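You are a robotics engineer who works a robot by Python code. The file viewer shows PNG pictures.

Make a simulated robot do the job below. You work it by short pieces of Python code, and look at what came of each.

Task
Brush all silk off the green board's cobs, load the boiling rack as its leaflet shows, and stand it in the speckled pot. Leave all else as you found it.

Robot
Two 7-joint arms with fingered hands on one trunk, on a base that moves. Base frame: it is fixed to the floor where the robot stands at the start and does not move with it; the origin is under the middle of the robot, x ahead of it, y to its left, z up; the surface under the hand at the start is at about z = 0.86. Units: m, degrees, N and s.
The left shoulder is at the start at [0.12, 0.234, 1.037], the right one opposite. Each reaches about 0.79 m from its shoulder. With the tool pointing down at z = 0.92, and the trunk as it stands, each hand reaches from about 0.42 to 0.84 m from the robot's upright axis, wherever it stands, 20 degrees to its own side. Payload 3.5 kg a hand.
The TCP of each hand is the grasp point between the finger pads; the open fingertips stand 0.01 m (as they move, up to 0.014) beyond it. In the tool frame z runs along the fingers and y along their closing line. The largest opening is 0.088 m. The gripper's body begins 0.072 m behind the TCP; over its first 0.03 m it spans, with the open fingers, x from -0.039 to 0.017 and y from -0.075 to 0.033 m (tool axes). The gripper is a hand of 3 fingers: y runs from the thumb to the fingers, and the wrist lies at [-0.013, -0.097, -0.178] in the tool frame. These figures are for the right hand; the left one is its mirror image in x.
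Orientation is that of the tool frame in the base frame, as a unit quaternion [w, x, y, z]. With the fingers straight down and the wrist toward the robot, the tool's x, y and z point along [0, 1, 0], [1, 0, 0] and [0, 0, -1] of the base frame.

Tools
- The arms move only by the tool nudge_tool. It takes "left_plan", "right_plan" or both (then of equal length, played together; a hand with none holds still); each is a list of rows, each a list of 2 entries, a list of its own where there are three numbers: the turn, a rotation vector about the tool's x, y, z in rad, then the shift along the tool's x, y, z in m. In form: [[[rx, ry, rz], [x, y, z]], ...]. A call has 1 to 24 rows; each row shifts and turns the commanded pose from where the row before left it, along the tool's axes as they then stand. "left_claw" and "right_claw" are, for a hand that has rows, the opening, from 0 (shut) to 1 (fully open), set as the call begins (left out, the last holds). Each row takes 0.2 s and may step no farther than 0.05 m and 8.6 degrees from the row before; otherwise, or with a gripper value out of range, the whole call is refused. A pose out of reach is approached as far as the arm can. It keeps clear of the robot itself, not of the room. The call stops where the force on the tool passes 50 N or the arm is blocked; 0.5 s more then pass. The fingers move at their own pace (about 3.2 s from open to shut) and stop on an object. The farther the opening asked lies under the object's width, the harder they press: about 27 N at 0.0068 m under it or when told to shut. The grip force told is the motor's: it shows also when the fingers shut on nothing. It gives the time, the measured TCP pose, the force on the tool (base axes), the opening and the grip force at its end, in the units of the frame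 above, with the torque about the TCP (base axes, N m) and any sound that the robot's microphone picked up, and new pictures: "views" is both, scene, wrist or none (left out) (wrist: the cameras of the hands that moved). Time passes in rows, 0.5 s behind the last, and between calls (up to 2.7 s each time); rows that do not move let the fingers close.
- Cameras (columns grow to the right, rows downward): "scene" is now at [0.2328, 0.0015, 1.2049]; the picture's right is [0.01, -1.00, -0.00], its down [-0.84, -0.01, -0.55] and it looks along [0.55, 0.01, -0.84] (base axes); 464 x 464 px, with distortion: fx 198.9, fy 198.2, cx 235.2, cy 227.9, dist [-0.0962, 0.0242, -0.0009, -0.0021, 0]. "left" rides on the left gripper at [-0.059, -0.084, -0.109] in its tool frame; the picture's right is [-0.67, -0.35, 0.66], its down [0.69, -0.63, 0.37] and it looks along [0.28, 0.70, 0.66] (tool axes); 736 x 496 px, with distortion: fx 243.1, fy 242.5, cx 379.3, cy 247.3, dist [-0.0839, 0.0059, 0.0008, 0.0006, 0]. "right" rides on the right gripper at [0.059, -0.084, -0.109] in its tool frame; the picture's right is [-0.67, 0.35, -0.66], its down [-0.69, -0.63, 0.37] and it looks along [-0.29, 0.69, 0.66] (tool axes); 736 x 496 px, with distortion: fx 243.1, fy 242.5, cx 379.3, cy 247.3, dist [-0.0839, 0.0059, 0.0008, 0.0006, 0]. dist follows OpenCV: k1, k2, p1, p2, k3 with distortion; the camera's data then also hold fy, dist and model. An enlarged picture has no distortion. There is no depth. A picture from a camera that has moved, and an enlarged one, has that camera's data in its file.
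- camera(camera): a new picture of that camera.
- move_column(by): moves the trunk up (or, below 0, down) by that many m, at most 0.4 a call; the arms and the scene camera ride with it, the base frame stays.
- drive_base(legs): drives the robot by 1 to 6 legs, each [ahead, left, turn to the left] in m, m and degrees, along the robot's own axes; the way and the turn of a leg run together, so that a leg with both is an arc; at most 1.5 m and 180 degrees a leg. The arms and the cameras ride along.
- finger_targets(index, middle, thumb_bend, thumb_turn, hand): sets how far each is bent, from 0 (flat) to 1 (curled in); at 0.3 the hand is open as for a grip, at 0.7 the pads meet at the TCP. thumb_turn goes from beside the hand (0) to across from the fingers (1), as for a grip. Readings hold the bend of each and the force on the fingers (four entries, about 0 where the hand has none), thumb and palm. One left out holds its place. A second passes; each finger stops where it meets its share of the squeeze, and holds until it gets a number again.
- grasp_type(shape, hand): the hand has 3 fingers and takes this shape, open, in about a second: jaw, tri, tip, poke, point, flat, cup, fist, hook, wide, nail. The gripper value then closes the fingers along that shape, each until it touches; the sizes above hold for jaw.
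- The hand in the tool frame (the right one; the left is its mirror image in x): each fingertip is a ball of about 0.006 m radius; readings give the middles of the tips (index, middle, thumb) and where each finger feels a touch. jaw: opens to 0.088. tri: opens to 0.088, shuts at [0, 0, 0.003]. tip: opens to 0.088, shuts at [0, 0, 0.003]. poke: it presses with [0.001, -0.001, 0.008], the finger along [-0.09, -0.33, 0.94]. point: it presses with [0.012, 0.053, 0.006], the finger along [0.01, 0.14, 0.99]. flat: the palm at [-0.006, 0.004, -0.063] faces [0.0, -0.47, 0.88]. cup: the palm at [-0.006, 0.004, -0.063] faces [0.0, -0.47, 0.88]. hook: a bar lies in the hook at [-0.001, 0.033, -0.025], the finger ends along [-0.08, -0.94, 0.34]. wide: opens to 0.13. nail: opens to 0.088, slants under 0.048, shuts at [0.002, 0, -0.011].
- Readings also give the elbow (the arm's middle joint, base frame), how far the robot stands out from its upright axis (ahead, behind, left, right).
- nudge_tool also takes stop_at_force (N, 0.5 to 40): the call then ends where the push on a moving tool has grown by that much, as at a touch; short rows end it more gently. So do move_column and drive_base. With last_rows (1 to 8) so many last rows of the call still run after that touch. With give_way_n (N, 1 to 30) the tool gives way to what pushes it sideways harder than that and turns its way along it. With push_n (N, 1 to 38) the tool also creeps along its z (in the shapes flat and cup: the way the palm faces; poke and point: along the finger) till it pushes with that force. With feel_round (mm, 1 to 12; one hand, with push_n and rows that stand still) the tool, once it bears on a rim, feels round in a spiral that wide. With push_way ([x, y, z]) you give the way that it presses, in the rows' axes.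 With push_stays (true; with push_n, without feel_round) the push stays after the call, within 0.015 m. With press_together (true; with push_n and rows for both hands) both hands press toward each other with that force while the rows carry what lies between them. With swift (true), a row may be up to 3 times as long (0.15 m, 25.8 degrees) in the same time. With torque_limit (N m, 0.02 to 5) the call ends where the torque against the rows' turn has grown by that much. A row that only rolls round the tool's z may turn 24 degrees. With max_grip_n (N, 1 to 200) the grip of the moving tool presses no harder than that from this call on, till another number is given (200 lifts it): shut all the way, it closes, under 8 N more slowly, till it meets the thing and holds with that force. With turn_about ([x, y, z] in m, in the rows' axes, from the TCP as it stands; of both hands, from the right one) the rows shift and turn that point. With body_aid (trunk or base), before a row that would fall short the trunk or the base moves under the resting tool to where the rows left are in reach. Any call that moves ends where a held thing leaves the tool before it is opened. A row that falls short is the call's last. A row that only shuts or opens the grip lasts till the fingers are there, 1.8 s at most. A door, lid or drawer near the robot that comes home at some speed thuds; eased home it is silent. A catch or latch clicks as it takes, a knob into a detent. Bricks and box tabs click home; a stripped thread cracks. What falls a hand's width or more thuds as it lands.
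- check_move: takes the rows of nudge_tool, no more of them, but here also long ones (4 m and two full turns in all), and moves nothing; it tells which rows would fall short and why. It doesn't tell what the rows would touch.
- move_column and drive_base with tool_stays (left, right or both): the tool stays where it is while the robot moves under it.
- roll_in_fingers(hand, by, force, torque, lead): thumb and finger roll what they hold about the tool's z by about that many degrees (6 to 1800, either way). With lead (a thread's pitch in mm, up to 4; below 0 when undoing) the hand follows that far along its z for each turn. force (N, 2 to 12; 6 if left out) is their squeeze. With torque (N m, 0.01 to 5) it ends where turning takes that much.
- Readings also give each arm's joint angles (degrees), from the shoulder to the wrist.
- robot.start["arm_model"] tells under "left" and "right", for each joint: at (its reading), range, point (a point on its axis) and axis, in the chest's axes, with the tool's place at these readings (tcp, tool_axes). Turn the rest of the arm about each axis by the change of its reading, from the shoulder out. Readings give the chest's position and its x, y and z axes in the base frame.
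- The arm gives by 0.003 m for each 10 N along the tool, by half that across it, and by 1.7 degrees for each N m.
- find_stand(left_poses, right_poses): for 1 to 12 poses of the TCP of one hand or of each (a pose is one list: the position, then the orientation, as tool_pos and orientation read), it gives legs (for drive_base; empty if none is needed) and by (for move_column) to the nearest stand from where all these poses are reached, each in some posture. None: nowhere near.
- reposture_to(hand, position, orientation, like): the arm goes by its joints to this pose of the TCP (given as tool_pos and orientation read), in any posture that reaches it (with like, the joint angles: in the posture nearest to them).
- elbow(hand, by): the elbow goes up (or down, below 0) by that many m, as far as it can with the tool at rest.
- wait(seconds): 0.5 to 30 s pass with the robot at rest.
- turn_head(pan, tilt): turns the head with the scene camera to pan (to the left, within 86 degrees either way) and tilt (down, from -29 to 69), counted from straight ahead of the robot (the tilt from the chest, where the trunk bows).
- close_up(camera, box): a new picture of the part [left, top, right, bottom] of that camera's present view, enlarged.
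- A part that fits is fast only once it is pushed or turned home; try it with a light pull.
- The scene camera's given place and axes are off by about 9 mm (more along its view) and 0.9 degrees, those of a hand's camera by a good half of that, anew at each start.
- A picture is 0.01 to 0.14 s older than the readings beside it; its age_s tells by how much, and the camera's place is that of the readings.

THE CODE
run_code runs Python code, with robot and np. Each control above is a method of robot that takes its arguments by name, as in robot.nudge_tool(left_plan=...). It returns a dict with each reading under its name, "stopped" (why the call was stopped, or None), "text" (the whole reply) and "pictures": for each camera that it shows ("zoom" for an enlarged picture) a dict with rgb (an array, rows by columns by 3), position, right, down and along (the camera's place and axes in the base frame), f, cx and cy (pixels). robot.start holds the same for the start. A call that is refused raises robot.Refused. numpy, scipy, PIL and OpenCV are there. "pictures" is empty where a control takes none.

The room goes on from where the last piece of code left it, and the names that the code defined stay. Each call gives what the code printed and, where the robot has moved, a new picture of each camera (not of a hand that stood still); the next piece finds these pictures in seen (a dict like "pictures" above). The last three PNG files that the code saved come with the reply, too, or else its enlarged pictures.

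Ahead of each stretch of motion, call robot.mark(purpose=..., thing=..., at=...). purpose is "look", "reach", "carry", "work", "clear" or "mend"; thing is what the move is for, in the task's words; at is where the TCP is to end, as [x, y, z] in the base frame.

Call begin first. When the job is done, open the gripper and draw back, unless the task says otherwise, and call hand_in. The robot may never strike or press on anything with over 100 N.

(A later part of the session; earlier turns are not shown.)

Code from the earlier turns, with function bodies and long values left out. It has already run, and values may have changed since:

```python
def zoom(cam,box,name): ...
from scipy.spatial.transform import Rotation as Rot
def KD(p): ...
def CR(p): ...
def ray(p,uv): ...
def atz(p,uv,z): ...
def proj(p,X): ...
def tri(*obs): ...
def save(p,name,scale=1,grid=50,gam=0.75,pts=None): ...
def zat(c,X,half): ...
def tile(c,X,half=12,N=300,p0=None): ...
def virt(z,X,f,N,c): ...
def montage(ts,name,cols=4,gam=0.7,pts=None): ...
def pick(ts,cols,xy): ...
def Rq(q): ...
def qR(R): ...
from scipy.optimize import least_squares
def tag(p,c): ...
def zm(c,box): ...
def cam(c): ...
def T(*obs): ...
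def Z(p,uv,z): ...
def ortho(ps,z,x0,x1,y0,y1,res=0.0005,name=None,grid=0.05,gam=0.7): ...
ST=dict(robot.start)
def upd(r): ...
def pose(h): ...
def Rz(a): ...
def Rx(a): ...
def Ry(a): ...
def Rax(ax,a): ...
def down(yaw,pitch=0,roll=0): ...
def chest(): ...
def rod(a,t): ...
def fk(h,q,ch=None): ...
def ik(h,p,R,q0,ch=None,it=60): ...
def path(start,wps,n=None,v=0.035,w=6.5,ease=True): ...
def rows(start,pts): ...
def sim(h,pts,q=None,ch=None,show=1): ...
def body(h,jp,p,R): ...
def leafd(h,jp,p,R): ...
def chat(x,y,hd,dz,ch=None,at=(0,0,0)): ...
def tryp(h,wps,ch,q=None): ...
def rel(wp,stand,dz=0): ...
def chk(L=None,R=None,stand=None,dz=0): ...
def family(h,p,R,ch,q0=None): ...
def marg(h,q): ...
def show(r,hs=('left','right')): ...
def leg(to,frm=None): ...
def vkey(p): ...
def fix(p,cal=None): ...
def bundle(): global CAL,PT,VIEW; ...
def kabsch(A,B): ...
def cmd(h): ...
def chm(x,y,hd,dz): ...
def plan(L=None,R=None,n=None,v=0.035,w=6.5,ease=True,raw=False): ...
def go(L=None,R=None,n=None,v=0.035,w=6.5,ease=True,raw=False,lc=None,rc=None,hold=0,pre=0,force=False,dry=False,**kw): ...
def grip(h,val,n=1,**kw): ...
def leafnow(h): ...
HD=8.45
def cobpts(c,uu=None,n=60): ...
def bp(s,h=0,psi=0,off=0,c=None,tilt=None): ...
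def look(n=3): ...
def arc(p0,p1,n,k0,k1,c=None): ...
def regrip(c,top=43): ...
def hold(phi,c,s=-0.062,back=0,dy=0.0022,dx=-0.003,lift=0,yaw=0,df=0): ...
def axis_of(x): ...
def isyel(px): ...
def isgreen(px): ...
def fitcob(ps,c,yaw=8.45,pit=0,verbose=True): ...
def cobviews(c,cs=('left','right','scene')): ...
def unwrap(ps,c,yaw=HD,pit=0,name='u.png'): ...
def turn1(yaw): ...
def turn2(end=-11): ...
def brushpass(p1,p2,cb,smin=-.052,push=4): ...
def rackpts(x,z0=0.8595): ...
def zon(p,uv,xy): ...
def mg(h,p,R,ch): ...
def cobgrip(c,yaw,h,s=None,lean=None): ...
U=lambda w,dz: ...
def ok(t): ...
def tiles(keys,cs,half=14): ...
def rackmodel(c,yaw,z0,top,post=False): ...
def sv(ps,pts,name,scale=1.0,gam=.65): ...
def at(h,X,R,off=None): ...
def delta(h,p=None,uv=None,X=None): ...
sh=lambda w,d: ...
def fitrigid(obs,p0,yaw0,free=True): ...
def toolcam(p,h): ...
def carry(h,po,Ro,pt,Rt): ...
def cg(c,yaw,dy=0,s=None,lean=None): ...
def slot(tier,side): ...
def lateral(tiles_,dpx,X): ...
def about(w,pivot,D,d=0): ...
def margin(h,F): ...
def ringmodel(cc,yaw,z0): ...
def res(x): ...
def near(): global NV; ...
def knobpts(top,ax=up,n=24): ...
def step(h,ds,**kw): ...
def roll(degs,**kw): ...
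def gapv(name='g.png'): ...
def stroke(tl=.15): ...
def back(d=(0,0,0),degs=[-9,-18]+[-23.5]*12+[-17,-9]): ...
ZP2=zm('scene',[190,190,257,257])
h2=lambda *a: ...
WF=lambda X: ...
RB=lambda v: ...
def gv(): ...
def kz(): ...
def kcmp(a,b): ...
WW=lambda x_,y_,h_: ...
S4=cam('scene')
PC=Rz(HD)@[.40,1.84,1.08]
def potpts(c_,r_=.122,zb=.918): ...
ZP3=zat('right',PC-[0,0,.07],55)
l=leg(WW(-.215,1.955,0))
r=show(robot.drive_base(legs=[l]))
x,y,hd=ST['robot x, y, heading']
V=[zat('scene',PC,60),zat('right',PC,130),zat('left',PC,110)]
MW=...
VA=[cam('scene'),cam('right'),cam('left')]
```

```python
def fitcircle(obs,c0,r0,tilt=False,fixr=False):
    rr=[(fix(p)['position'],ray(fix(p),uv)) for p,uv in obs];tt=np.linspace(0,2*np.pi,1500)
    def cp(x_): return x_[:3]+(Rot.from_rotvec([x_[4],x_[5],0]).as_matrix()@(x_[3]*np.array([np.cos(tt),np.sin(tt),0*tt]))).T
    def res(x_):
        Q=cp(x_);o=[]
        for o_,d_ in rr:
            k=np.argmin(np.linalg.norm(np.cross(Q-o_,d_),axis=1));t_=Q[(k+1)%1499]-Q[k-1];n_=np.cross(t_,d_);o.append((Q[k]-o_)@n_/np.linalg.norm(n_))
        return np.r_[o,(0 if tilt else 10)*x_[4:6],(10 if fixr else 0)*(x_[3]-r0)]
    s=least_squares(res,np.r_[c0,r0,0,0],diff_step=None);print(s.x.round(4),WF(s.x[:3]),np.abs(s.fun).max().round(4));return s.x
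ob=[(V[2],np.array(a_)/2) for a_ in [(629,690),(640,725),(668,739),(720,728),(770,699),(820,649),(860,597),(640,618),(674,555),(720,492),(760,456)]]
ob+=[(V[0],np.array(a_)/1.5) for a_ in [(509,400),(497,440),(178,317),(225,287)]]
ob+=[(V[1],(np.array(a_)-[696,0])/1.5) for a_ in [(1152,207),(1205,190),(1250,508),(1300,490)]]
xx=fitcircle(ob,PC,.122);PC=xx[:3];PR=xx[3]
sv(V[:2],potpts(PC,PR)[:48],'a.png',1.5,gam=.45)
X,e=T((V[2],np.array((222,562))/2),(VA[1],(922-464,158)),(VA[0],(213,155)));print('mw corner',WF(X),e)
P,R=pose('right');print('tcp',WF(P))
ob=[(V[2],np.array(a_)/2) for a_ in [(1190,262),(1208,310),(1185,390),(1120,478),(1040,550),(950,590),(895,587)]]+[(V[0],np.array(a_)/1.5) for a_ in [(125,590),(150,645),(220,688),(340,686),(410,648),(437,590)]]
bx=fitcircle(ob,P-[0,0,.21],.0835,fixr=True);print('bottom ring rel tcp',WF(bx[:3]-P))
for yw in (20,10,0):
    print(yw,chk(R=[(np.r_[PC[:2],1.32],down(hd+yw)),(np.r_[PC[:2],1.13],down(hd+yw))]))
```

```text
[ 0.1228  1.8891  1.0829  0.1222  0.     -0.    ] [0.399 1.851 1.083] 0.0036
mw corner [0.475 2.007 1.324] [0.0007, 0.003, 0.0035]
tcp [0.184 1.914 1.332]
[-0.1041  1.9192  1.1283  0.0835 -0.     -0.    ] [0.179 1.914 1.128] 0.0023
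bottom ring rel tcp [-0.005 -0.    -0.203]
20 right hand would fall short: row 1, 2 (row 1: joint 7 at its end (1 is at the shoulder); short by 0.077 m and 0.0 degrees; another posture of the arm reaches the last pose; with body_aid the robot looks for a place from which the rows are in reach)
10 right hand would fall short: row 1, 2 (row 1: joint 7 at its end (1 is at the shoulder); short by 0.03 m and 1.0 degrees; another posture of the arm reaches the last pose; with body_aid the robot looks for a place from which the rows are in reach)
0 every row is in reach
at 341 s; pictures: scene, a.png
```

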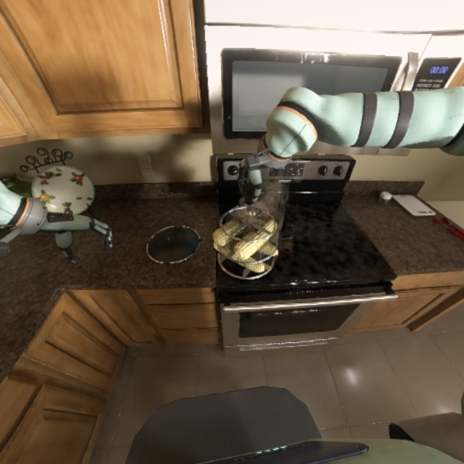

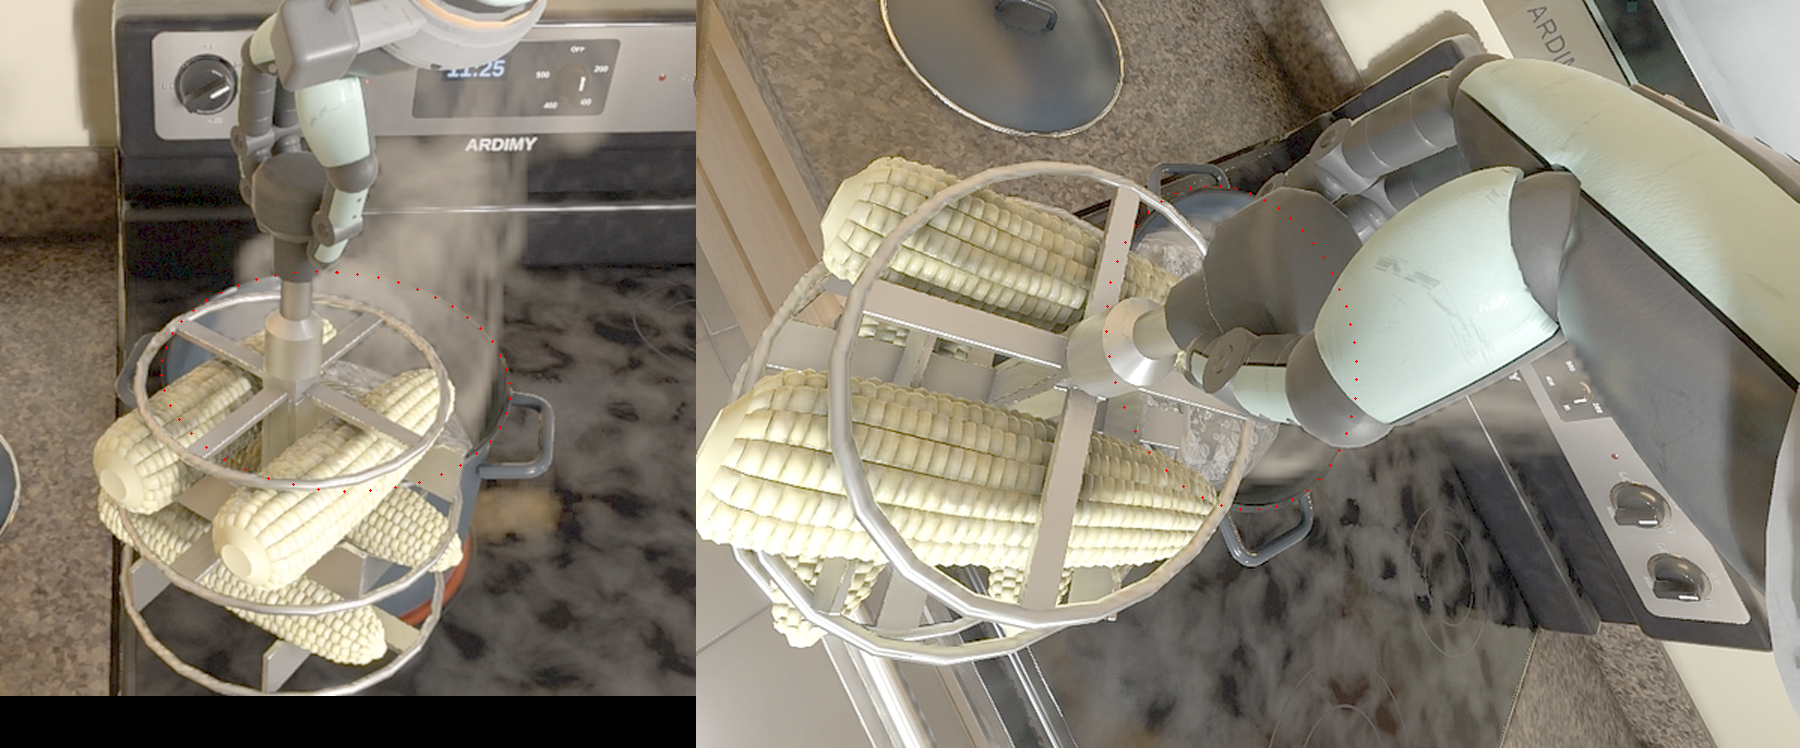

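```python
robot.mark(purpose='carry',thing='boiling rack',at=[float(PC[0]),float(PC[1]),1.135])
r=show(robot.drive_base(legs=[[.105,-.03,0]]),['right'])
x,y,hd=ST['robot x, y, heading'];print(WF([x,y,0]),hd-HD)
if not r['stopped']:
    ov=(np.r_[PC[:2],1.312]+Rz(HD)@[.001,0,0],down(hd+14))
    print(chk(R=[ov,U(ov,-.185)]))
    r=go(R=[ov],n=12)
    V=[zat('scene',PC,70),zat('right',PC,150),zat('left',PC+[0,0,.08],130)]
    sv(V[:2],potpts(PC,PR)[:48],'a.png',1.5,gam=.5);sv(V[2:],np.vstack([potpts(PC,PR)[:48],MW]),'b.png',2,gam=.5)
```

```text
t 342.9 stopped None base [-0.4718, 1.9045, 12.8] chest [-0.4912, 1.8994, 1.3757]
r [0.0212, 1.9136, 1.3294] [-0.002, 0.477, 0.879, 0.0] F [0.5, -1.1, -14.7] T [-0.04, -0.27, 0.02] gap 0.019 g 26.9 [26.2, 13.5, 0.1, 0.0, 28.7, 0.0] q [109.7, 62.6, -89.5, 109.9, -114.5, 69.4, -143.0] elb [-0.1474, 1.5715, 1.5347]
  > right_touch: [[0.0065, 0.0155, -0.004], [-0.0073, 0.0094, 0.0032], [0.0012, -0.0198, -0.0101]]
[-0.187  1.953  0.   ] 4.350000000000001
every row is in reach
cmd fit 0.0020465665555304824
t 348.3 stopped None base [-0.4793, 1.9043, 12.9] chest [-0.4998, 1.8996, 1.3759]
r [0.1224, 1.8887, 1.3104] [0.0, 0.523, 0.853, -0.002] F [-0.2, -0.2, -13.9] T [-0.01, -0.11, 0.0] gap 0.019 g 26.7 [25.5, 11.4, 0.1, 0.0, 26.1, 0.0] q [103.5, 56.6, -91.1, 86.6, -110.3, 65.2, -155.4] elb [-0.1275, 1.5946, 1.506]
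  > right_touch: [[0.0046, 0.015, -0.0045], [-0.0057, 0.0085, 0.0018], [0.0009, -0.02, -0.0097]]
  > right joints allow a turn about the tool's z of: [110.0, -10.0]
at 349 s; pictures: scene, right, left, a.png, b.png
```

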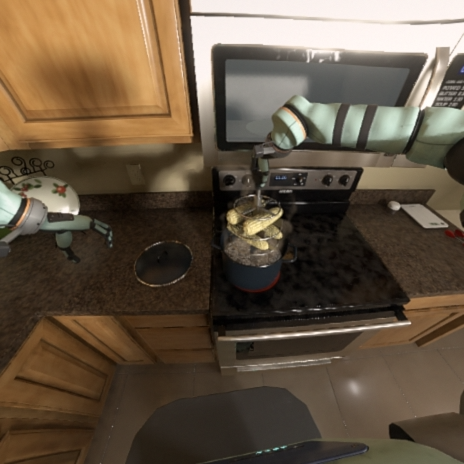

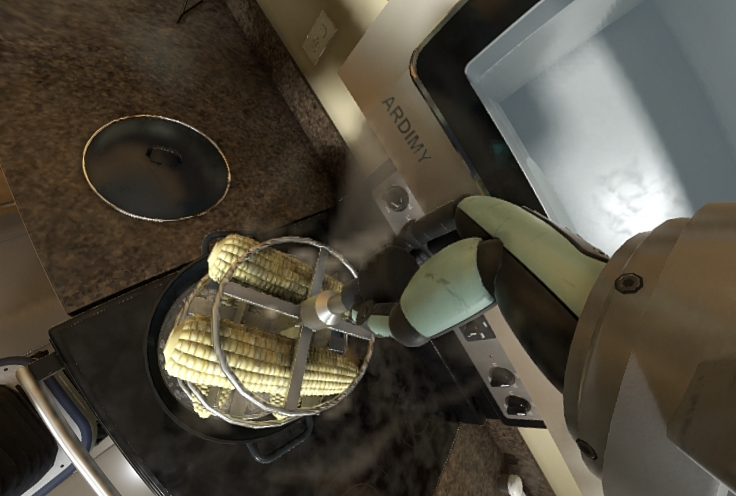

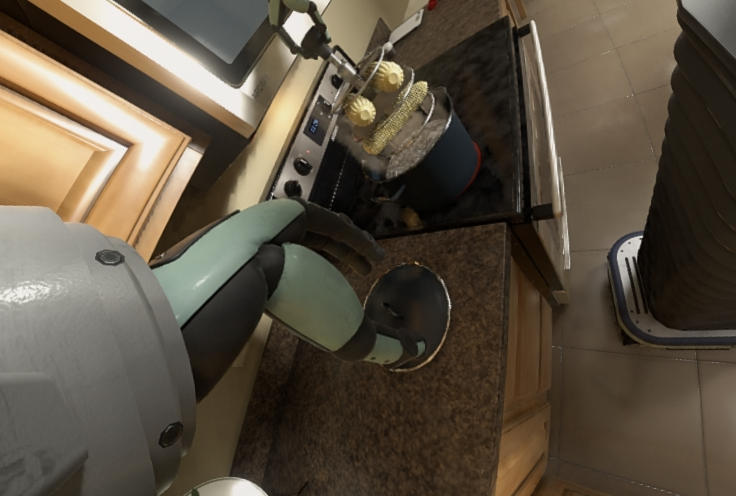

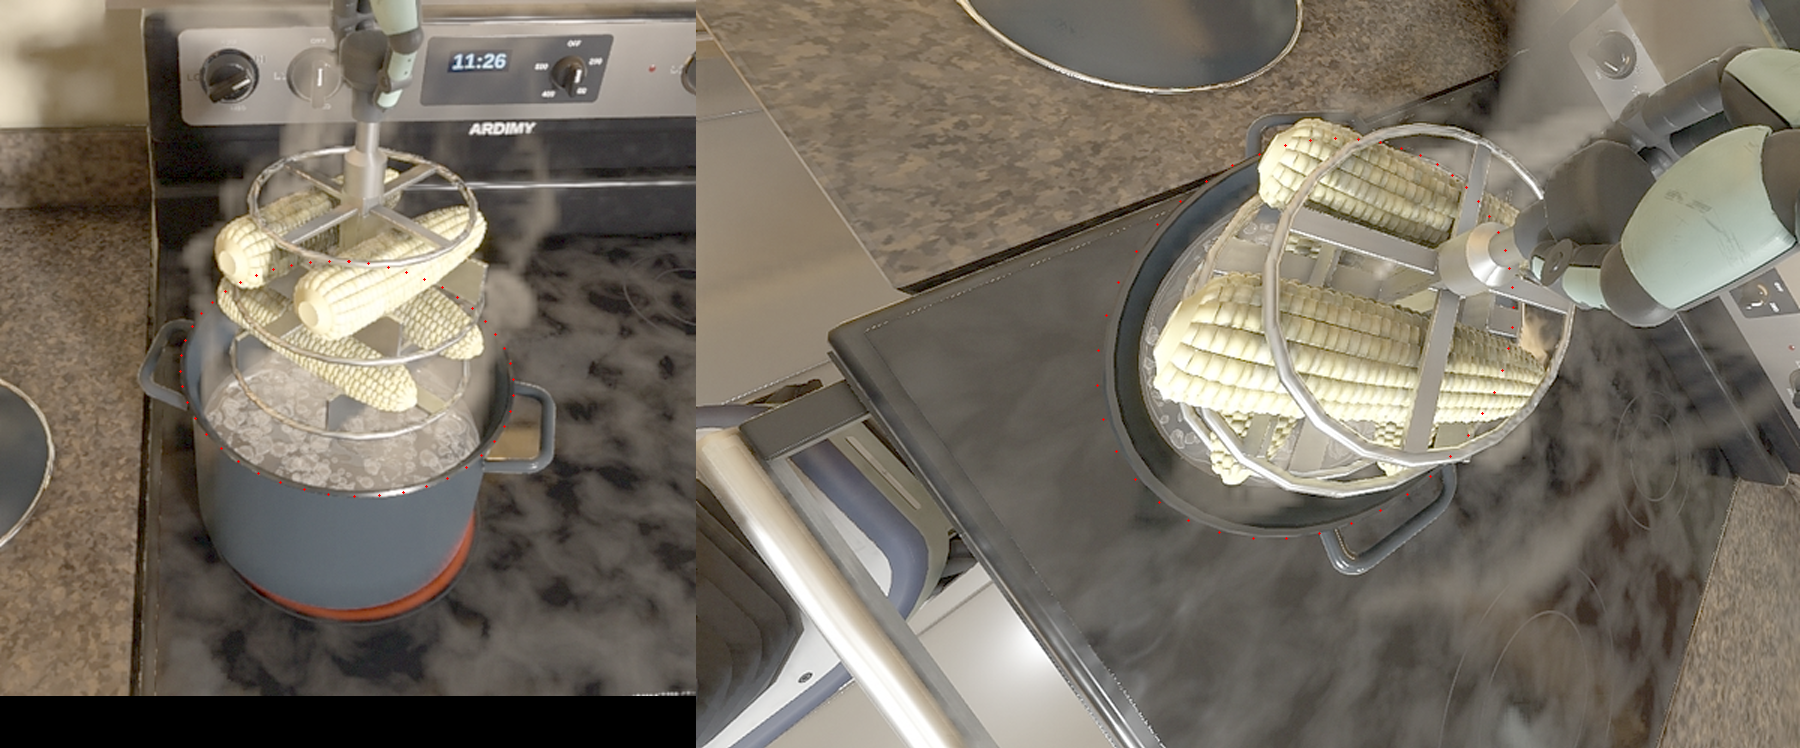

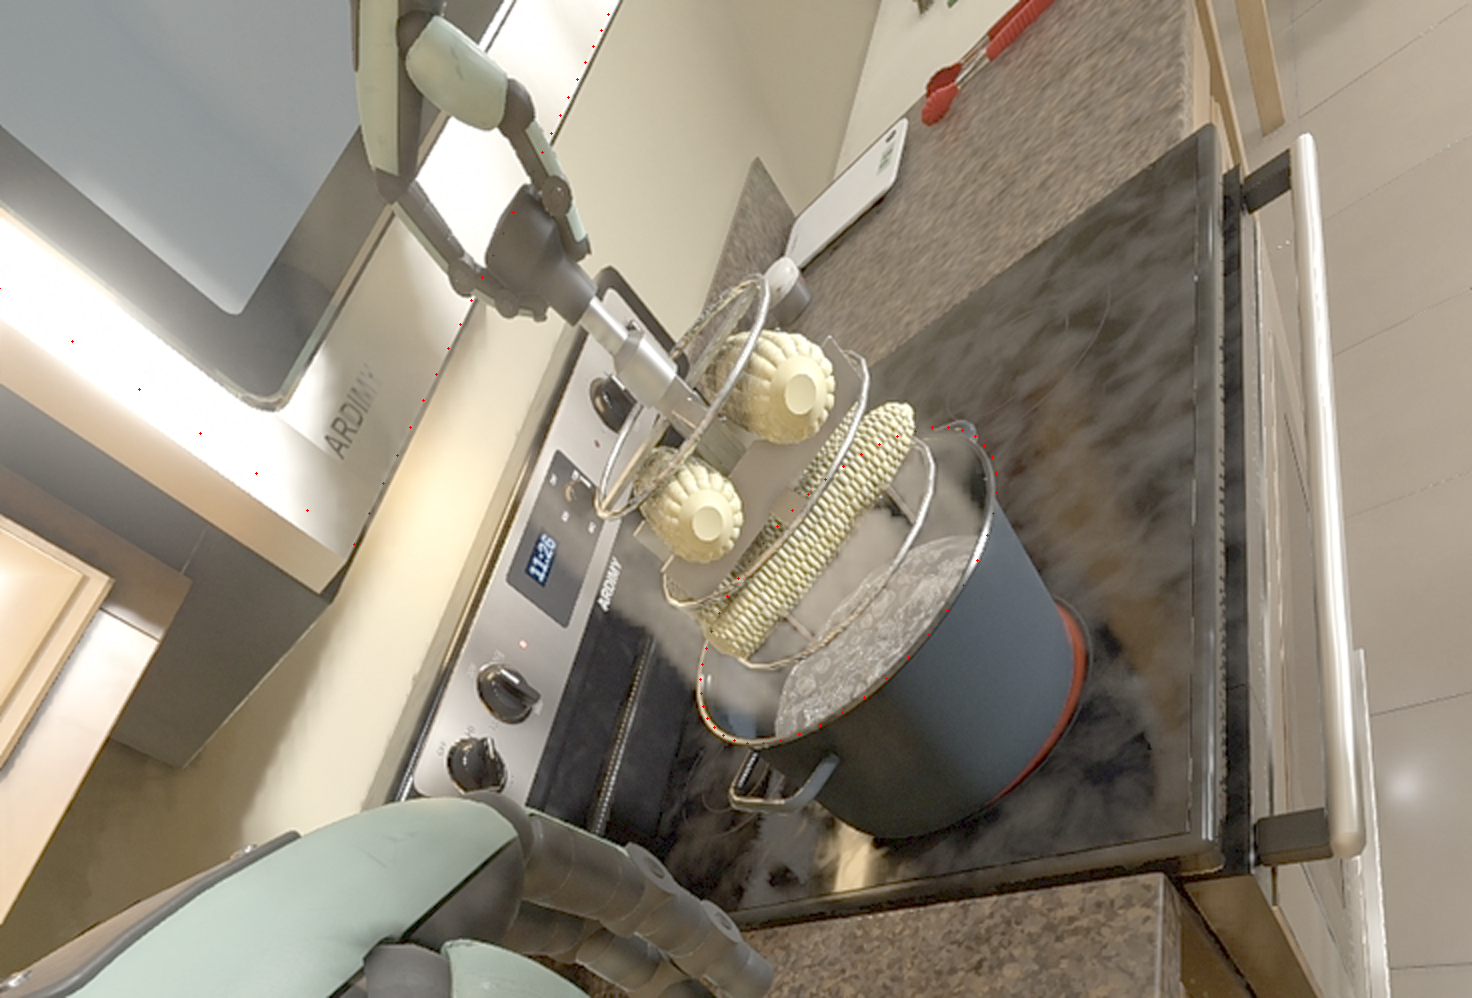

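```python
ob=[(V[2],np.array(a_)/2) for a_ in [(699,690),(712,725),(745,743),(800,735),(860,703),(920,648),(968,580),(993,505),(985,455),(950,429)]]
ob+=[(V[0],np.array(a_)/1.5) for a_ in [(510,380),(495,438),(430,483),(350,493),(270,479),(205,432),(184,375)]]
xx=fitcircle(ob,PC,.122)
ob=[(V[2],np.array(a_)/2) for a_ in [(921,444),(933,475),(915,535),(870,600),(815,648),(770,666),(745,662)]]+[(V[0],np.array(a_)/1.5) for a_ in [(233,355),(248,395),(295,426),(355,436),(420,423),(458,395),(469,370)]]
bx=fitcircle(ob,PC+[0,0,.03],.0835,fixr=True);print('ring - pot',WF(bx[:3]-xx[:3]))
sv([zm('scene',[228,250,280,302]),zm('right',[100,130,220,211])],np.zeros((1,3)),'a.png',1.5,gam=.45)
```

```text
[ 0.1247  1.8891  1.0804  0.1218 -0.     -0.    ] [0.401 1.85  1.08 ] 0.002
[ 0.1113  1.8881  1.1077  0.0835 -0.      0.    ] [0.388 1.851 1.108] 0.0017
ring - pot [-0.013  0.001  0.027]
at 349 s; pictures: a.png
```

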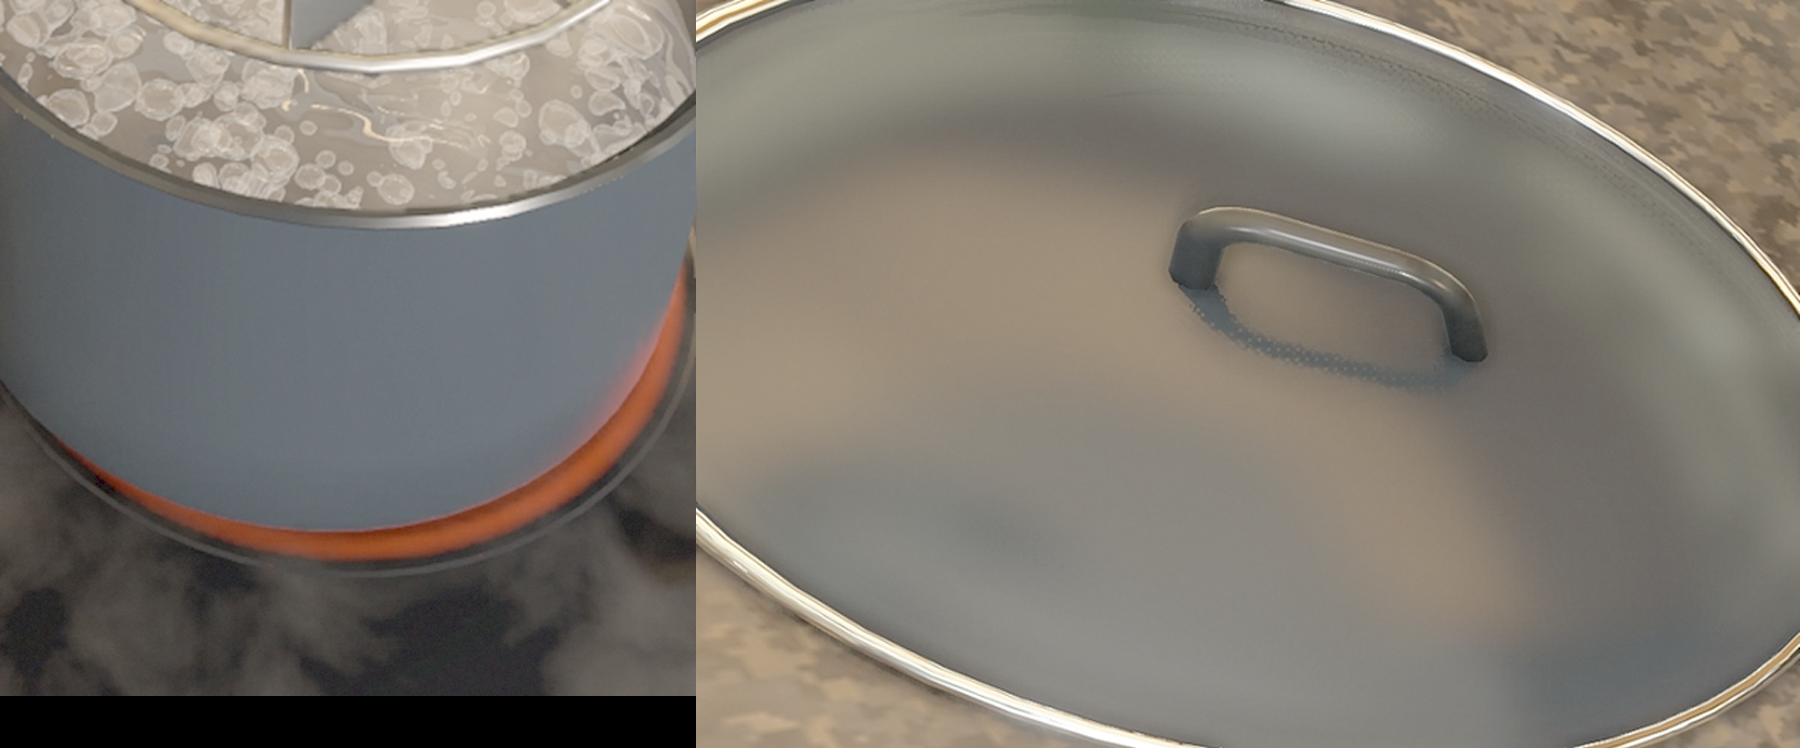

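```python
PC=xx[:3]
D=Rz(HD)@Ry(-2.5)@Rz(-HD)
lv=about(ov,ov[0],D,Rz(HD)@[.003,0,0])
r=go(R=[U(lv,-.04),U(lv,-.115)],n=12)
V=[zat('scene',PC,65),zat('right',PC,190),zat('left',PC+[0,0,.04],110)]
sv(V[:2],potpts(PC,PR)[:48],'a.png',1.5,gam=.5);sv(V[2:],potpts(PC,PR)[:48],'b.png',1.6,gam=.5)
```

```text
t 351.4 stopped None base [-0.4793, 1.9043, 12.9] chest [-0.4998, 1.8995, 1.3759]
r [0.1265, 1.8911, 1.1954] [0.016, 0.523, 0.852, 0.014] F [-0.7, 0.4, -14.2] T [-0.07, -0.09, 0.03] gap 0.019 g 26.7 [25.8, 11.2, 0.0, 0.1, 26.0, 0.0] q [92.1, 53.8, -94.2, 90.4, -125.7, 53.4, -138.8] elb [-0.1122, 1.5971, 1.4506]
  > right_touch: [[0.0046, 0.0159, -0.0039], [-0.0065, 0.0083, 0.002], [0.0002, -0.0205, -0.0099]]
  > right joints allow a turn about the tool's z of: [120.0, -20.0]
at 352 s; pictures: scene, right, a.png, b.png
```

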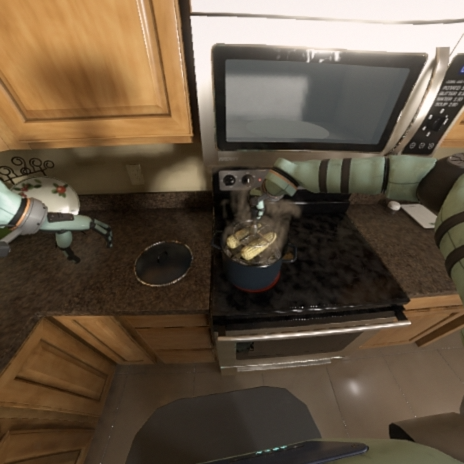

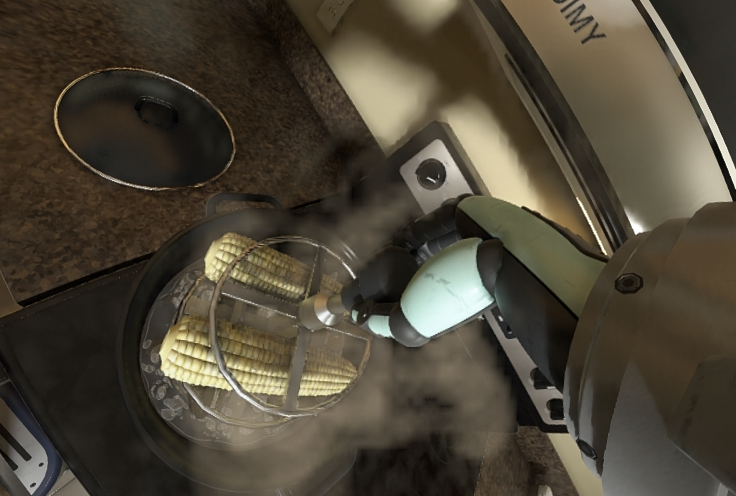

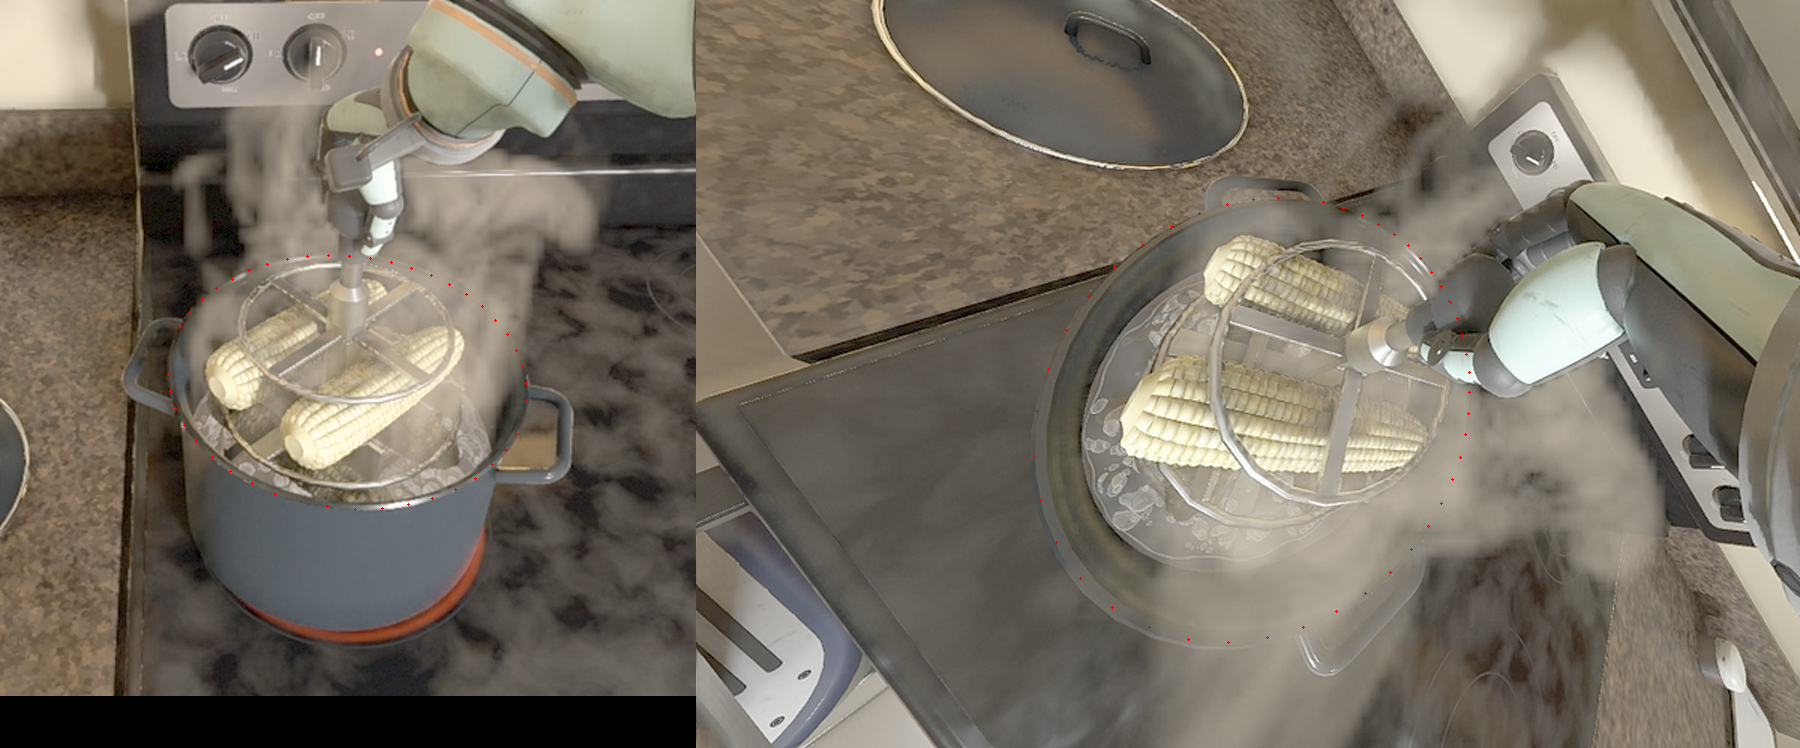

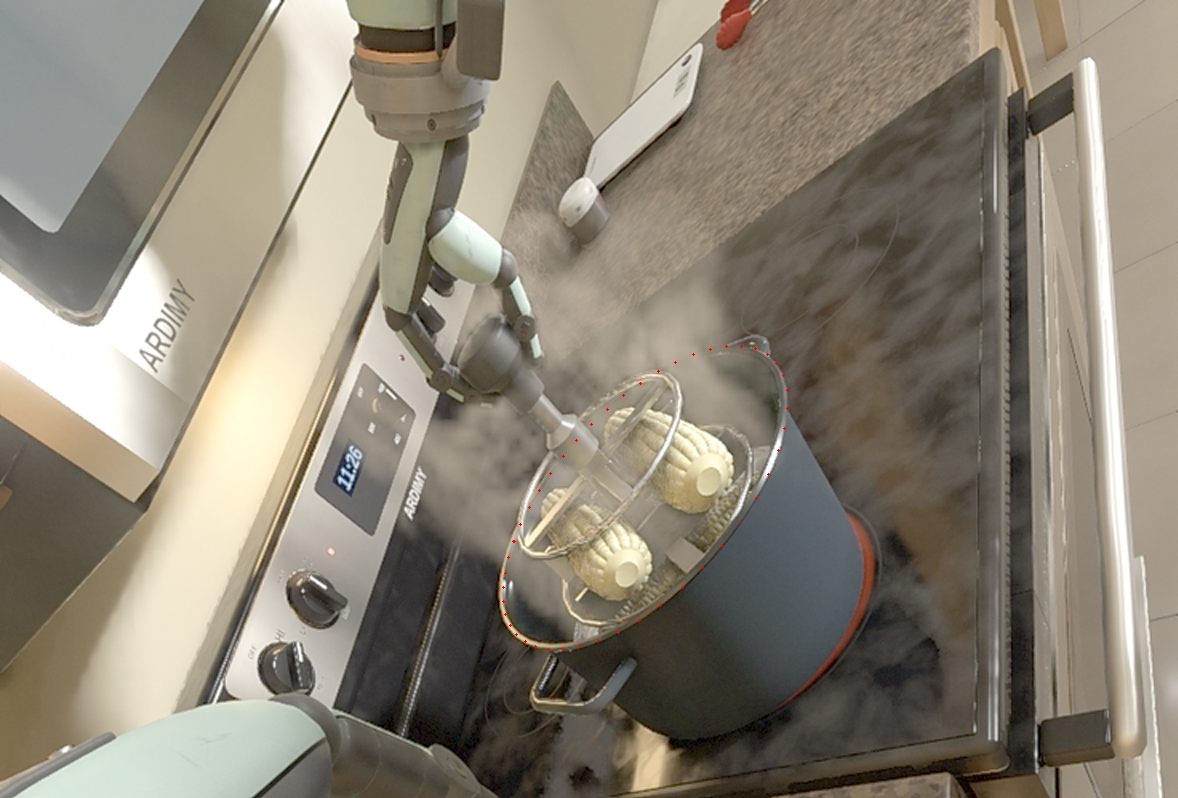

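```python
r=step('right',[[0,0,-.005]]*10+[[0,0,-.003]]*2+[[0,0,-.002]]*11,stop_at_force=11)
V=[zat('scene',PC,65),zat('right',PC,190),zat('left',PC+[0,0,.02],90)]
sv(V[:2],potpts(PC,PR)[:48],'a.png',1.5,gam=.5)
def gv():
    P,R=pose('right')
    montage([t for t in [('left',tile('left',P,30,600)),('right',tile('right',P,80,600))] if t[1] is not None],'g.png',cols=2,gam=.5)
gv()
```

```text
t 355.7 stopped stopped in row 18 (right hand): the force on the tool changed by as much as was asked; the commanded pose now lies on the row's line, as far along as the tool got base [-0.4793, 1.9043, 12.8] chest [-0.5011, 1.8987, 1.3754]
r [0.1255, 1.8905, 1.1365] [0.017, 0.523, 0.852, 0.015] F [-0.5, 0.7, -5.8] T [0.0, -0.15, -0.04] gap 0.019 g 27.2 [24.7, 12.2, 0.0, 0.0, 26.7, 0.0] q [85.8, 50.6, -95.2, 88.2, -132.9, 49.0, -132.6] elb [-0.1033, 1.6033, 1.4159]
  > right_touch: [[0.0044, 0.013, -0.0021], [-0.0066, 0.0103, 0.0014], [0.0001, -0.0194, -0.0103]]
  > right joints allow a turn about the tool's z of: [110.0, -20.0]
  > stopped in row 18 (right hand): the force on the tool changed by as much as was asked; the commanded pose now lies on the row's line, as far along as the tool got
at 356 s; pictures: scene, right, a.png, g.png
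```

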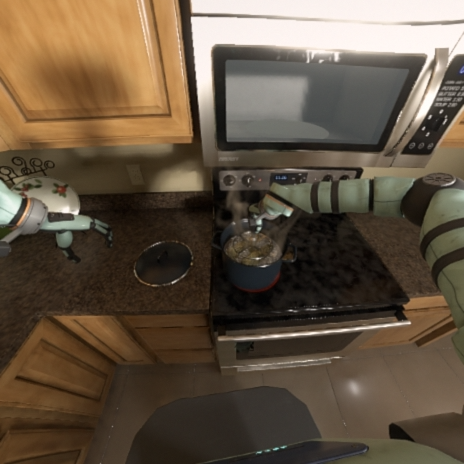

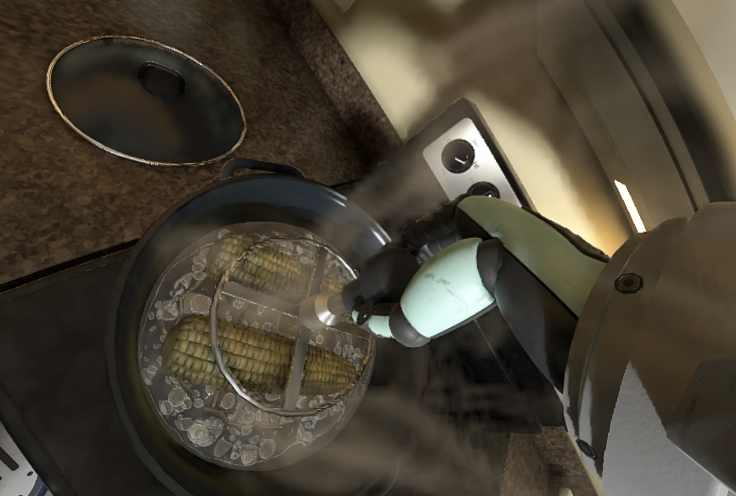

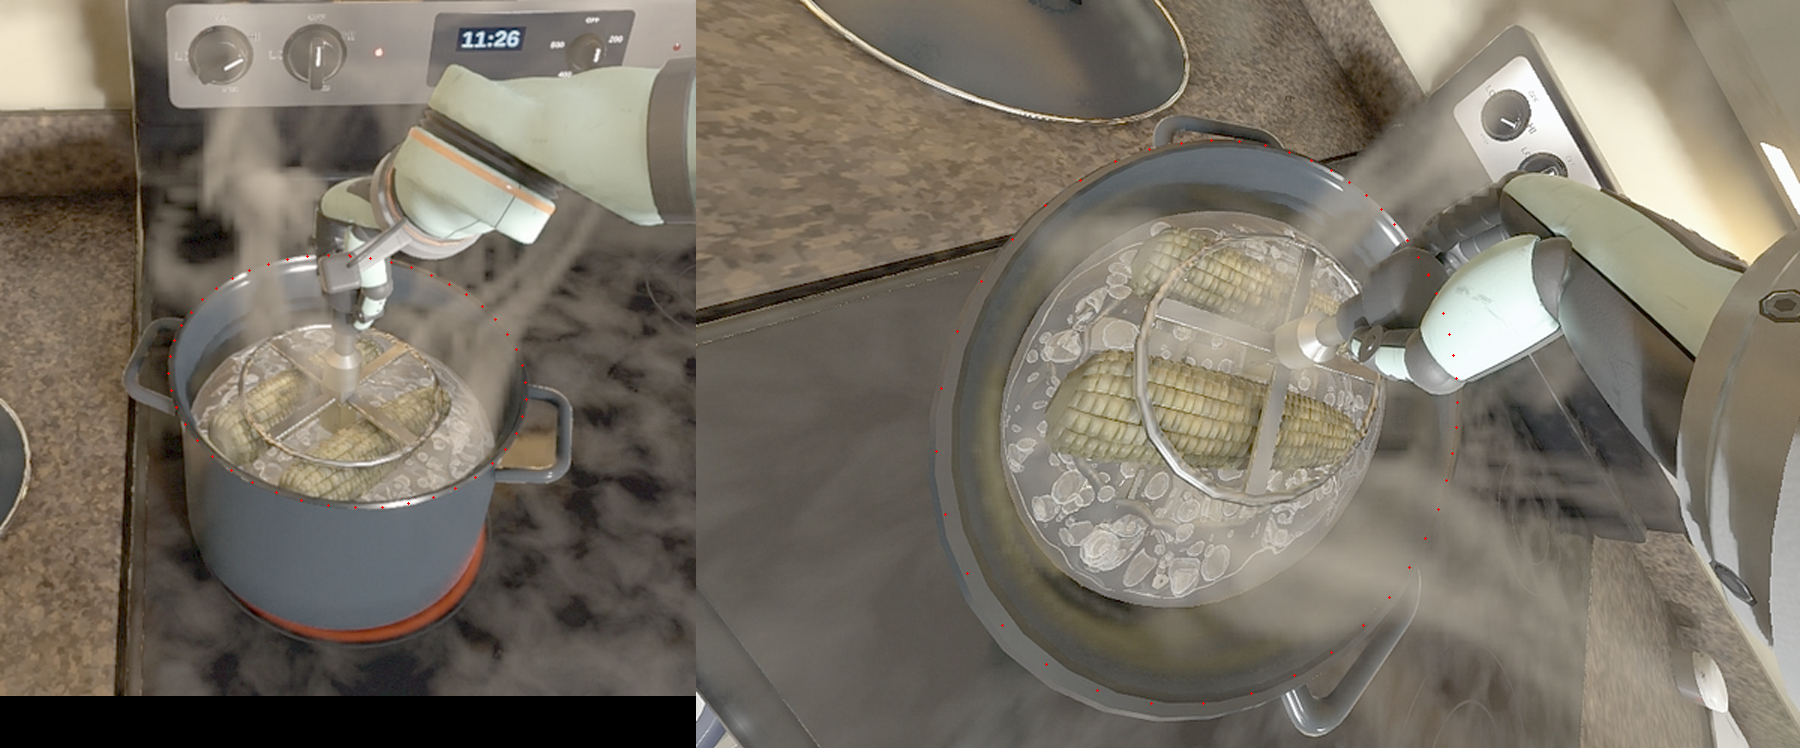

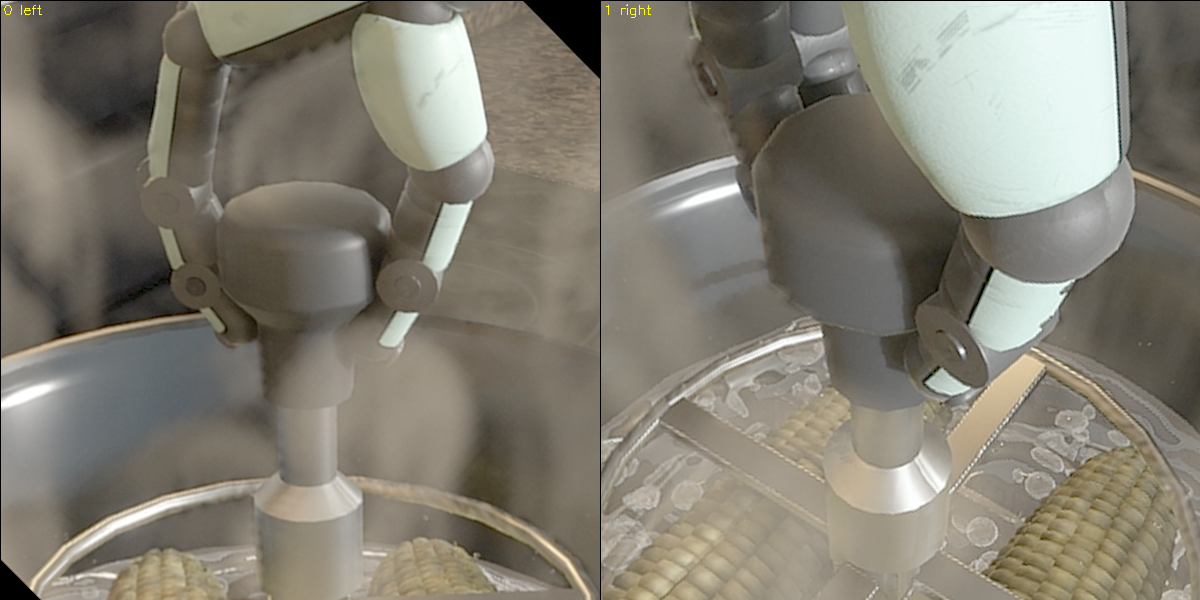

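```python
r=step('right',[[0,0,-.001],[0,0,-.001]])
if ST['right_contact_force'][2]>-3:
    P,R=pose('right');end=(P+Rz(HD)@[-.22,-.03,.13],down(hd+14))
    robot.mark(purpose='clear',thing='boiling rack',at=[float(v) for v in end[0]])
    r=grip('right',.68,1)
gv()
```

```text
t 356.5 stopped None base [-0.4793, 1.9043, 12.9] chest [-0.5012, 1.8994, 1.3752]
r [0.1249, 1.8901, 1.136] [0.019, 0.523, 0.852, 0.015] F [-0.8, 0.8, -2.8] T [-0.01, -0.16, -0.02] gap 0.019 g 26.9 [24.1, 11.8, 0.0, 0.1, 26.9, 0.0] q [85.6, 50.5, -95.2, 88.1, -133.0, 48.9, -132.5] elb [-0.1022, 1.6021, 1.4135]
  > right_touch: [[0.0036, 0.0126, -0.0027], [-0.0065, 0.0093, 0.0018], [-0.0006, -0.0196, -0.0109]]
  > right joints allow a turn about the tool's z of: [110.0, -20.0]
t 358.4 stopped None base [-0.4793, 1.9043, 12.8] chest [-0.501, 1.8993, 1.3752]
r [0.1253, 1.8901, 1.1357] [0.018, 0.523, 0.852, 0.014] F [0.5, -0.2, -0.5] T [0.0, 0.01, 0.0] gap 0.0577 g 0.0 [0.0, 0.0, 0.0, 0.1, 0.0, 0.1] q [85.7, 50.4, -95.3, 87.9, -132.7, 48.9, -132.7] elb [-0.1044, 1.6041, 1.4136]
  > left_mean force: [0.16, 0.11, -0.04]
  > right_mean force: [0.07, 0.09, -2.22]
  > right joints allow a turn about the tool's z of: [110.0, -20.0]
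at 358 s; pictures: scene, right, g.png
```

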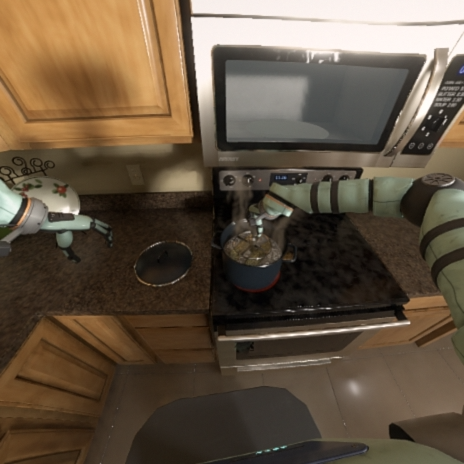

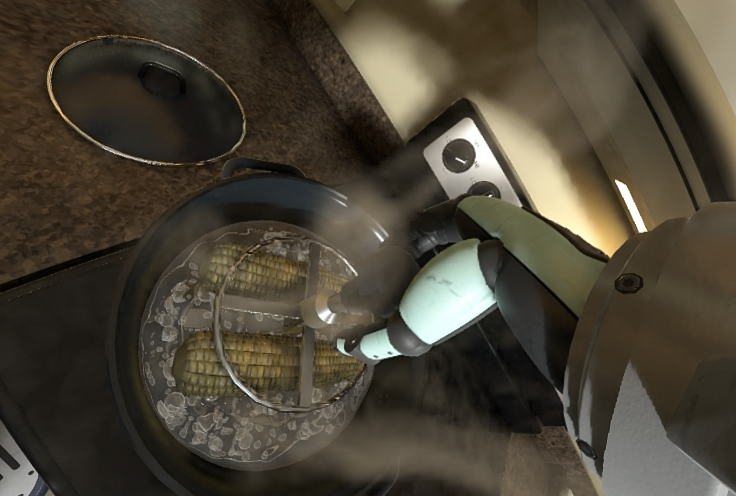

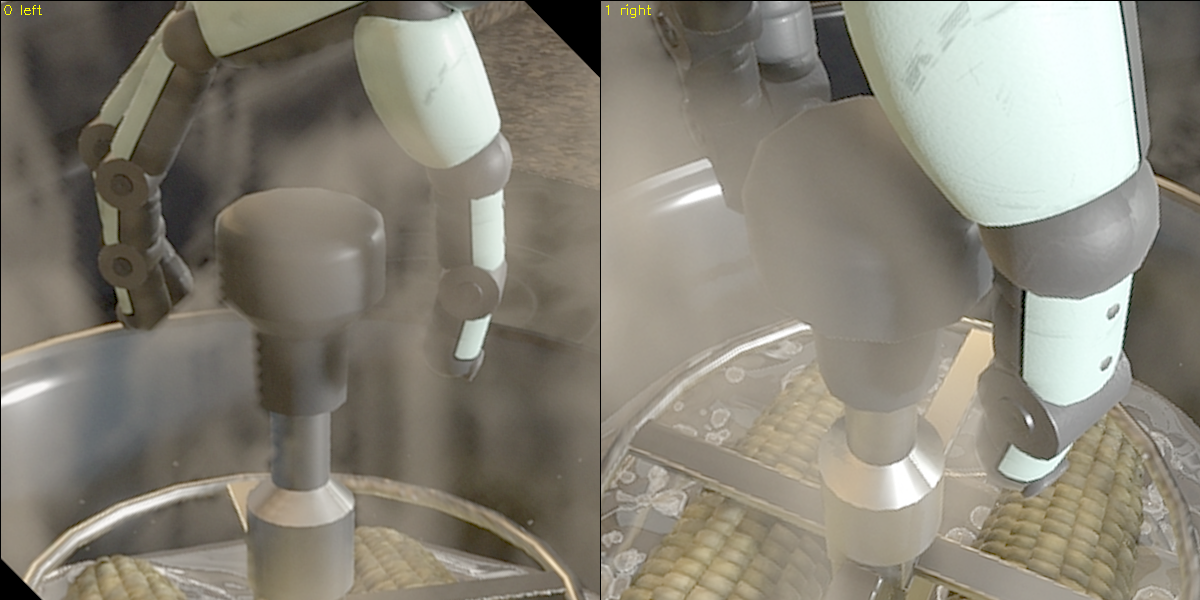

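```python
p0=cmd('right')
r=go(R=[U(p0,.03),sh(U(p0,.065),Rz(HD)@[-.005,0,0]),sh(U(p0,.105),Rz(HD)@[-.08,-.01,0]),end],rc=.8)
V=[zat('scene',PC,45),zat('right',PC,100),zat('left',PC+[0,0,.0],70)]
sv(V[:2],potpts(PC,PR)[:48],'a.png',1.5,gam=.55);sv(V[2:],potpts(PC,PR)[:48],'b.png',1.6,gam=.55)
```

```text
t 360.9 stopped None base [-0.4793, 1.9043, 12.9] chest [-0.5039, 1.8989, 1.3766]
r [-0.0914, 1.8283, 1.266] [0.002, 0.523, 0.853, 0.001] F [-0.3, 0.4, 0.3] T [-0.02, -0.02, -0.03] gap 0.0673 g 0.0 [0.0, 0.0, 0.0, 0.1, 0.0, 0.0] q [104.3, 79.8, -91.7, 142.6, -133.2, 74.2, -120.8] elb [-0.1896, 1.495, 1.5123]
  > right joints allow a turn about the tool's z of: [340.0, -30.0]
at 361 s; pictures: scene, right, a.png, b.png
```

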